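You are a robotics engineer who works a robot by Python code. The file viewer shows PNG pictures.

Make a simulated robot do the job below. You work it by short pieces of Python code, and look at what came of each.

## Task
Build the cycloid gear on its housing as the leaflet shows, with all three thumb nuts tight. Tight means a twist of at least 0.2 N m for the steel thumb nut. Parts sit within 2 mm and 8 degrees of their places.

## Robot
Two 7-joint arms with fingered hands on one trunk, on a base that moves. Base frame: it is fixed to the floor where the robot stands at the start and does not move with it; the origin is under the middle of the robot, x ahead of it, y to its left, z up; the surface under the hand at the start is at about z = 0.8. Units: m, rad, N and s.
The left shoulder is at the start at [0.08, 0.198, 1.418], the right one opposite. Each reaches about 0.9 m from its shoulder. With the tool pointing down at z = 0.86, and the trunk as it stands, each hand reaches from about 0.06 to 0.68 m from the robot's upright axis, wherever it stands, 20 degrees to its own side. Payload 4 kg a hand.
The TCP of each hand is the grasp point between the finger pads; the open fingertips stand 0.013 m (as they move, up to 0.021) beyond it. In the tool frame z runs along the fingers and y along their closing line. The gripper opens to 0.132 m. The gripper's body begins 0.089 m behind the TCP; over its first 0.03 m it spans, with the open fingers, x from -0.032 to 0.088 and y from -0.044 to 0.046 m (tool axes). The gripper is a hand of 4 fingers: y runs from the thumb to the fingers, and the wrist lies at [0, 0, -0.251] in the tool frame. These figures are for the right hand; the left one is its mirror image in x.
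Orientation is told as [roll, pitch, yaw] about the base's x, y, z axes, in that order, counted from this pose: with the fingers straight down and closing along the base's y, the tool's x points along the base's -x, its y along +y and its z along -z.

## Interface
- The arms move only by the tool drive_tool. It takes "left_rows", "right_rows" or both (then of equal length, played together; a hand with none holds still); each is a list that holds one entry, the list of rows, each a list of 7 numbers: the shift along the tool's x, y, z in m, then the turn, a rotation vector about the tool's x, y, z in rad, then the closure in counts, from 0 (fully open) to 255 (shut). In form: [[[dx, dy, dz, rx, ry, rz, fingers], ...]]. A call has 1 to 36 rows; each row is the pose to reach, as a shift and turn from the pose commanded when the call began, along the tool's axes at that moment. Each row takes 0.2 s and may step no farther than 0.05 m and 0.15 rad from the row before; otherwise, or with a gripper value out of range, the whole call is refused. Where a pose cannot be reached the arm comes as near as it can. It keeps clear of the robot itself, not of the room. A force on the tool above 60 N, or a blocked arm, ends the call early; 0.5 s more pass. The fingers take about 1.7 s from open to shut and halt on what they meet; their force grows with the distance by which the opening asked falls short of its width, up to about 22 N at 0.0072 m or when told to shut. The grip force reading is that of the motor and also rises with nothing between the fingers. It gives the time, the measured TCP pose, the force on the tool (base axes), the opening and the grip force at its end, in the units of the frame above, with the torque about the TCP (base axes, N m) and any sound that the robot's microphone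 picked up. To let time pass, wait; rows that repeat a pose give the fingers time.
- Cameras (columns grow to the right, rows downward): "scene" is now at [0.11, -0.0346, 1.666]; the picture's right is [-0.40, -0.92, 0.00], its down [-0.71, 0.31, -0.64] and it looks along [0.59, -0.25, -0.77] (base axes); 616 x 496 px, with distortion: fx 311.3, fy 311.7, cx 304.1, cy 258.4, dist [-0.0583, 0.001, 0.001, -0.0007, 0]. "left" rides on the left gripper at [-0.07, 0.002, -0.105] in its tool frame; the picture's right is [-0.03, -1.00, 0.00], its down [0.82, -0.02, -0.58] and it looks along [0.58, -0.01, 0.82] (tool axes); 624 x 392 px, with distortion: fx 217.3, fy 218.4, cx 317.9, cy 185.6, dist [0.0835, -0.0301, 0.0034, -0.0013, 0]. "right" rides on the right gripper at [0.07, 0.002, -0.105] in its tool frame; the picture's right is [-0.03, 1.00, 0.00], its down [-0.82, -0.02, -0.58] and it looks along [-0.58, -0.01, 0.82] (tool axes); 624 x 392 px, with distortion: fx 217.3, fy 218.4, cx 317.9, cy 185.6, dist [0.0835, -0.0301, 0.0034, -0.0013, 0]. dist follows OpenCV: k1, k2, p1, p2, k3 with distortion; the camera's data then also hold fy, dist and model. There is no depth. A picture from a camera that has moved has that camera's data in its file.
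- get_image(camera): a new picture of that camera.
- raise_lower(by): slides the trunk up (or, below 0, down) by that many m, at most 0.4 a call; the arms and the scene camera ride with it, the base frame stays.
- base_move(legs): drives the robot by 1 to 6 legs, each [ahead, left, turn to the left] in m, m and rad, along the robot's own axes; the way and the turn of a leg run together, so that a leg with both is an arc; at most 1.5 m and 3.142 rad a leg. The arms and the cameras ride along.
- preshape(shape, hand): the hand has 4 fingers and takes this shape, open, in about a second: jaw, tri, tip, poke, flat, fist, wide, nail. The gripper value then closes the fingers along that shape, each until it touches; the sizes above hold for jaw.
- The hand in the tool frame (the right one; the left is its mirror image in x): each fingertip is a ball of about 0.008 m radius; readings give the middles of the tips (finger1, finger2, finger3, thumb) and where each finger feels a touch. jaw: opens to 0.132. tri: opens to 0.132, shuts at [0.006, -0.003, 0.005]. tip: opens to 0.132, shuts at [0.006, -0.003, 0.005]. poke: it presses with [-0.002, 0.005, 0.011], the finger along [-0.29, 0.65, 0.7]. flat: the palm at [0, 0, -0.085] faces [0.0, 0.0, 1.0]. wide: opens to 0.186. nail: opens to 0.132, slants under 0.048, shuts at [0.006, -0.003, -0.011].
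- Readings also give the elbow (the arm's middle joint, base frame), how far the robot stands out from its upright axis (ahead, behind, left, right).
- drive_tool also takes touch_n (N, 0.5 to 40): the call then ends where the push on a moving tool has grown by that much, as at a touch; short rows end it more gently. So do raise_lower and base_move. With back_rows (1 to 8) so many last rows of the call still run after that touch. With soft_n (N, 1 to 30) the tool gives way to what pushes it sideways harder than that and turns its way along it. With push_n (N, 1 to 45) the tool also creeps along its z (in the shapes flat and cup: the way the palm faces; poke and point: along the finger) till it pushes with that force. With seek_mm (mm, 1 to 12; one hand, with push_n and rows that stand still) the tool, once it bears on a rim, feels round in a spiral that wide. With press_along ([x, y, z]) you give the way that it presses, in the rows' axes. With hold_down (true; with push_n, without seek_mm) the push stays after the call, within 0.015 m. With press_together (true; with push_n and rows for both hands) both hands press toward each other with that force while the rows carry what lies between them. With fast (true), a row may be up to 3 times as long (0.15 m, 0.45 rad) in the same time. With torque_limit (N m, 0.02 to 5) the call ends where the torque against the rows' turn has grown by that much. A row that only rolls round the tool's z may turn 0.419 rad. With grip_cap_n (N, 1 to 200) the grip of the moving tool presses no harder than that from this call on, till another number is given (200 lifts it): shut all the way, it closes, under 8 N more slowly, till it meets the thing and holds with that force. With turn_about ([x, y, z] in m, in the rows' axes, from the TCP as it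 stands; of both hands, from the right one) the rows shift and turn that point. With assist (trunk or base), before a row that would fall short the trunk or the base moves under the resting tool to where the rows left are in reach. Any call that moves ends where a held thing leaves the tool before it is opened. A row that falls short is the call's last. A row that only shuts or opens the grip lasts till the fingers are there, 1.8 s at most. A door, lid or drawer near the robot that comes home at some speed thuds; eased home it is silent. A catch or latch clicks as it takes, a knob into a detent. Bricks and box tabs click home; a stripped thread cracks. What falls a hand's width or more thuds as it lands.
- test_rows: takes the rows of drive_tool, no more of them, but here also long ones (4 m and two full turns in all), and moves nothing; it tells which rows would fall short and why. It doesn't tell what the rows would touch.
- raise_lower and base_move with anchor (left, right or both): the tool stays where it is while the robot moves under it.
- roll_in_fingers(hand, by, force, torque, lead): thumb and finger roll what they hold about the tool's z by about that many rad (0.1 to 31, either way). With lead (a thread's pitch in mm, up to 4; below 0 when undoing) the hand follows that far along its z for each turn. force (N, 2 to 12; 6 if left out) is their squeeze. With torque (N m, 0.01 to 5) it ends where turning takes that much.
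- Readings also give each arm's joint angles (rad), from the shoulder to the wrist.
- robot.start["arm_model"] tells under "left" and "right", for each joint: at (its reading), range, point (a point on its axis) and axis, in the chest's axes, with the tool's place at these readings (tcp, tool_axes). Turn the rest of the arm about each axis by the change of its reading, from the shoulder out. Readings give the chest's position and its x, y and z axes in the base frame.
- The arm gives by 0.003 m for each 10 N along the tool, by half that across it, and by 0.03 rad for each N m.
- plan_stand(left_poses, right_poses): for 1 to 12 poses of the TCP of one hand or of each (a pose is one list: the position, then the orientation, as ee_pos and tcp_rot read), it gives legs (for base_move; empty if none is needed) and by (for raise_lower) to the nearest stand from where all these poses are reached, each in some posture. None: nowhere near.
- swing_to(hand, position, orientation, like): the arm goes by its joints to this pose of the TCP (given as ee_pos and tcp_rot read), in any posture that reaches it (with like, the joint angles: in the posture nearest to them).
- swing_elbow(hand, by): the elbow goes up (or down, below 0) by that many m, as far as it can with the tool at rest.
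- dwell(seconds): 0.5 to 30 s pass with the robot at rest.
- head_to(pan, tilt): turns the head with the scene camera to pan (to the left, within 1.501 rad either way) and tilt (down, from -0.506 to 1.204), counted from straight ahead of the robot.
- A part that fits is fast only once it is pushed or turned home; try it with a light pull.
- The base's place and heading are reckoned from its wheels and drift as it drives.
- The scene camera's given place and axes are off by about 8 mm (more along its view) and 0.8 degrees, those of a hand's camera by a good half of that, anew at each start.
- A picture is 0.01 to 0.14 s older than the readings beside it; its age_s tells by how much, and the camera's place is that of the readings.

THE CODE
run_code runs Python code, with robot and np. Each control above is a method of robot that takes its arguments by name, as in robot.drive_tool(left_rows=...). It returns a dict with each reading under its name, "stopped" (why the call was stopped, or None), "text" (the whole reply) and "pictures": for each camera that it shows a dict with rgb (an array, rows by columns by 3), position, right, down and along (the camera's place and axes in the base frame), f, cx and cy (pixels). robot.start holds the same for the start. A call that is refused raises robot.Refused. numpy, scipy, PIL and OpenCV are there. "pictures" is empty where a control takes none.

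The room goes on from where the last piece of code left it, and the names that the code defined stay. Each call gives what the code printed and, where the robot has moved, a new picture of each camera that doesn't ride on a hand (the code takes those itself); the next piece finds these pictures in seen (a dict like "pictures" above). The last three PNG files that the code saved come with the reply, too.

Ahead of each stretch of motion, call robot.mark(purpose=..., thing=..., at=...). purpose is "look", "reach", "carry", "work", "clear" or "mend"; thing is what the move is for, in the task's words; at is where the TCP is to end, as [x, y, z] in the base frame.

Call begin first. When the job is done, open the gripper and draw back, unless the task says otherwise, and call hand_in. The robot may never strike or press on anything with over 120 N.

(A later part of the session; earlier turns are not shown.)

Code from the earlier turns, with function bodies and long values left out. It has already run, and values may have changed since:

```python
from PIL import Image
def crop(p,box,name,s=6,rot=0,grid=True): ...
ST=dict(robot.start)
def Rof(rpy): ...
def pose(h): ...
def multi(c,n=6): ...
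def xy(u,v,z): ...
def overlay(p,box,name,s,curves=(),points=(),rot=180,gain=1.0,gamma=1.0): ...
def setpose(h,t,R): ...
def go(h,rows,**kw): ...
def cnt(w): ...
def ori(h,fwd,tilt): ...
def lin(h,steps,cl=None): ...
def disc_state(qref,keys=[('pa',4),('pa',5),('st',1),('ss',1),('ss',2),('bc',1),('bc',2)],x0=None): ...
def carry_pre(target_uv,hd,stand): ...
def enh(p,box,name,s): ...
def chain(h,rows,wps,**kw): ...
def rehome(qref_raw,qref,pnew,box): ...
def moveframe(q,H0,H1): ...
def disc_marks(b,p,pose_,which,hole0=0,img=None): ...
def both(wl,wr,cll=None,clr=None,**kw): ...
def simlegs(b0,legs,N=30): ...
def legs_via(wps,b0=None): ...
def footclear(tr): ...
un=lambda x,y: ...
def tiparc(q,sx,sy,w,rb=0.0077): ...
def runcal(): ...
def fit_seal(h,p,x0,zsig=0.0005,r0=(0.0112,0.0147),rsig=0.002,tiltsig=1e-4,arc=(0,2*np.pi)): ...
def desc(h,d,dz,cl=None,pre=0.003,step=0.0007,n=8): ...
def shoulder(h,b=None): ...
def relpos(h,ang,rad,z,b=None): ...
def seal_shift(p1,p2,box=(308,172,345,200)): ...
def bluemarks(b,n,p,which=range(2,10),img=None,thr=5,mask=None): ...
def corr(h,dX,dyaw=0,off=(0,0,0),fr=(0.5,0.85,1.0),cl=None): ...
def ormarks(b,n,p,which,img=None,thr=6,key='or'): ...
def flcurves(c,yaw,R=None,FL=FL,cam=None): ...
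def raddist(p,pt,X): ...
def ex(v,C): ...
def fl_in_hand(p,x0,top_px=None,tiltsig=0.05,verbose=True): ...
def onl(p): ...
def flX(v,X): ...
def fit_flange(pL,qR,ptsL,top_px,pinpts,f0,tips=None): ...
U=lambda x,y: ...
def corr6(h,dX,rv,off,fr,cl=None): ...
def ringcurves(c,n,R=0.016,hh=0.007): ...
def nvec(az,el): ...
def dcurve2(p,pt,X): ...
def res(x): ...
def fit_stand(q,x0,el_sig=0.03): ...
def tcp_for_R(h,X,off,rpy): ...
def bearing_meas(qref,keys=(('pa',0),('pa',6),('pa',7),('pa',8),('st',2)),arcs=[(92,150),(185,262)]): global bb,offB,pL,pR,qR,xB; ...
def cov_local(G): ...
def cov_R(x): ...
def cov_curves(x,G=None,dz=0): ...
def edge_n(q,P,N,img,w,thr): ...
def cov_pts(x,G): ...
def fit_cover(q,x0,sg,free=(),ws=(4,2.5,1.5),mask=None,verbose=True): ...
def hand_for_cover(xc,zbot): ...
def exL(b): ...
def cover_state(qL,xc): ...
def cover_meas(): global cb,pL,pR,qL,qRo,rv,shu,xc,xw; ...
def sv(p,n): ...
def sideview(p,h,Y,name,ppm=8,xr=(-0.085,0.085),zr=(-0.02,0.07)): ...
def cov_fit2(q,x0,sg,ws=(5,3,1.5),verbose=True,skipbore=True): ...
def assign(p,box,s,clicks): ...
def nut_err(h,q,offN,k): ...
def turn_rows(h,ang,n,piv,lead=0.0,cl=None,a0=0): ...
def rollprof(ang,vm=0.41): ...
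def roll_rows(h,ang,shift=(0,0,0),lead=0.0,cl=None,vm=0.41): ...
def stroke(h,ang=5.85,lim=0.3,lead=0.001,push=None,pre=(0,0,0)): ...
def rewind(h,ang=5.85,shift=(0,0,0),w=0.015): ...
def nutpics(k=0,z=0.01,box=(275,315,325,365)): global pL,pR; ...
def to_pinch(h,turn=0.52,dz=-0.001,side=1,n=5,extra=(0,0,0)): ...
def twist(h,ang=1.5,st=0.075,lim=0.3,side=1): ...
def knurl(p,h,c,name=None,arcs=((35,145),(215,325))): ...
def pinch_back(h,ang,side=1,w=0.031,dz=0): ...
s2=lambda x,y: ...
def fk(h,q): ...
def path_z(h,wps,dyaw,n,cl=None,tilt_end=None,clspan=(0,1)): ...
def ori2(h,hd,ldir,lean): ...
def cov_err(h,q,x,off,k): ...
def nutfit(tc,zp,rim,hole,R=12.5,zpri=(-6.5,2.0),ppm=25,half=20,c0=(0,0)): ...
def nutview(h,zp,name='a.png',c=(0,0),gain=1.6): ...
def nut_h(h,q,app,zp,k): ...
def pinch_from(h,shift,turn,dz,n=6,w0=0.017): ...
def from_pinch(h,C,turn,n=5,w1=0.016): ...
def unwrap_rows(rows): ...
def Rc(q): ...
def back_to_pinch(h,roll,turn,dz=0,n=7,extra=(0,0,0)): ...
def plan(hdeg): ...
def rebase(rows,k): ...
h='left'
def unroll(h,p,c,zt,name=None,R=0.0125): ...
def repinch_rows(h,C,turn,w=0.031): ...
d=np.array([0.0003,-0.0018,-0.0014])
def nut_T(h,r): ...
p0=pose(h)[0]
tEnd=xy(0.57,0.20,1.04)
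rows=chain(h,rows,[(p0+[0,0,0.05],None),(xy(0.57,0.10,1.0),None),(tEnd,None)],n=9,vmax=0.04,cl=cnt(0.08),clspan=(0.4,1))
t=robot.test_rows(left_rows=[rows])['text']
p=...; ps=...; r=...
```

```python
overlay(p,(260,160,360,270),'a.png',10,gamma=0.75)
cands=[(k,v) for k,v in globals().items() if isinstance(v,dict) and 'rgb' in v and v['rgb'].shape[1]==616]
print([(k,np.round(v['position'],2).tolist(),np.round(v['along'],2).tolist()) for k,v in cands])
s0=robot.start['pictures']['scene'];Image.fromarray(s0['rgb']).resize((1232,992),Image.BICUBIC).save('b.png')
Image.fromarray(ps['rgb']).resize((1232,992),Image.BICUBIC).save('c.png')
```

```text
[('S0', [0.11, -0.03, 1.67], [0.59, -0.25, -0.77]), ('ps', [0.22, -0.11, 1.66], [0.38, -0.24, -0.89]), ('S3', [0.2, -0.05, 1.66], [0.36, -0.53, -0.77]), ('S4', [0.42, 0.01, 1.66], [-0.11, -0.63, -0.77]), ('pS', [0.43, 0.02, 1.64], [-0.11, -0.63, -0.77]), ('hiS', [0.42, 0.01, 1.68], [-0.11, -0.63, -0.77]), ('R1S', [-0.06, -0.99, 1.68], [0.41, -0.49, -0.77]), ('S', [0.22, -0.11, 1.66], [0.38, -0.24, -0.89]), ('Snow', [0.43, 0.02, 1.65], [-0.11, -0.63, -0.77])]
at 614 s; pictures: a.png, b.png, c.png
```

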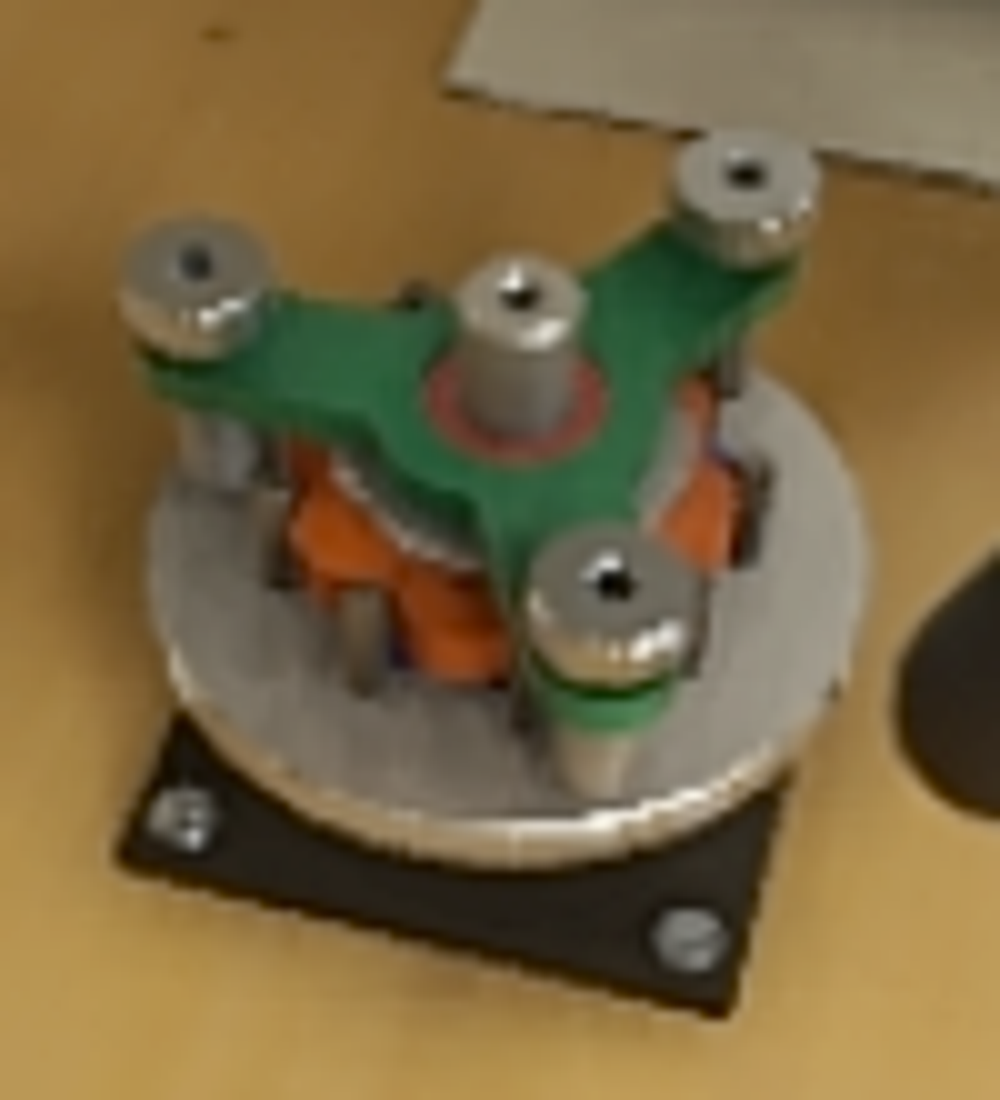

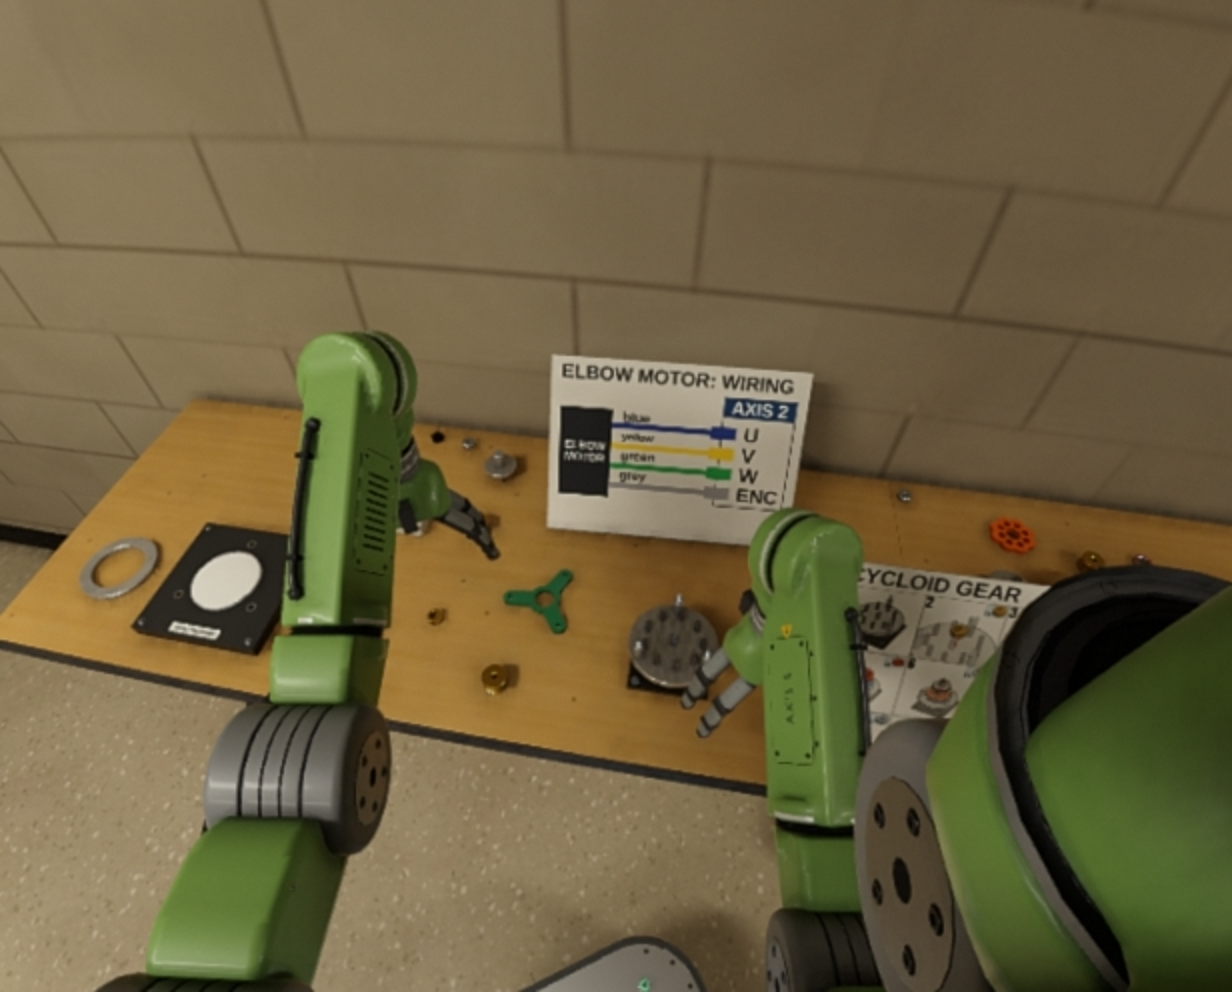

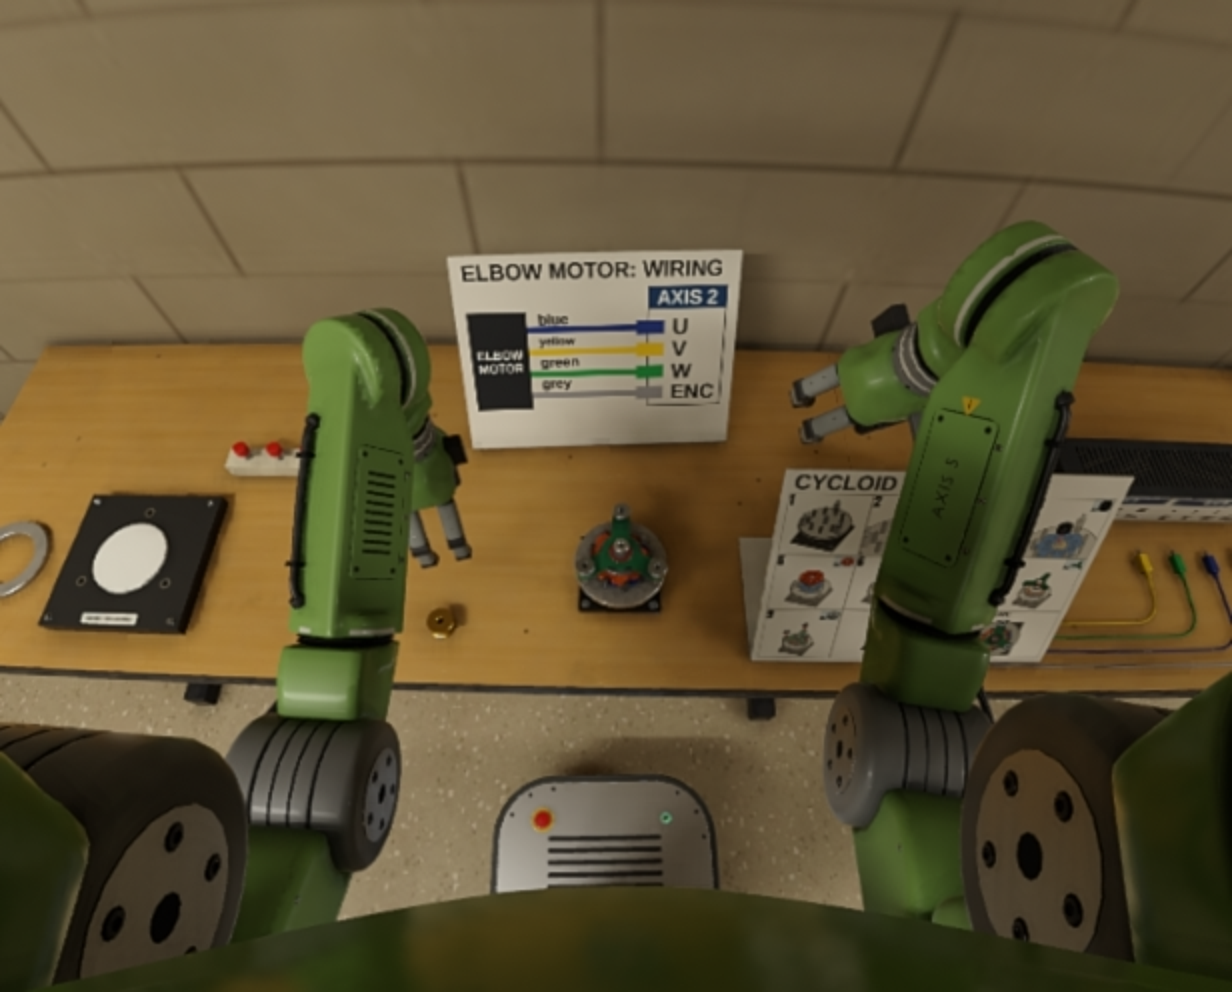

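Request:
hand_in()

```text
Handed in.
```

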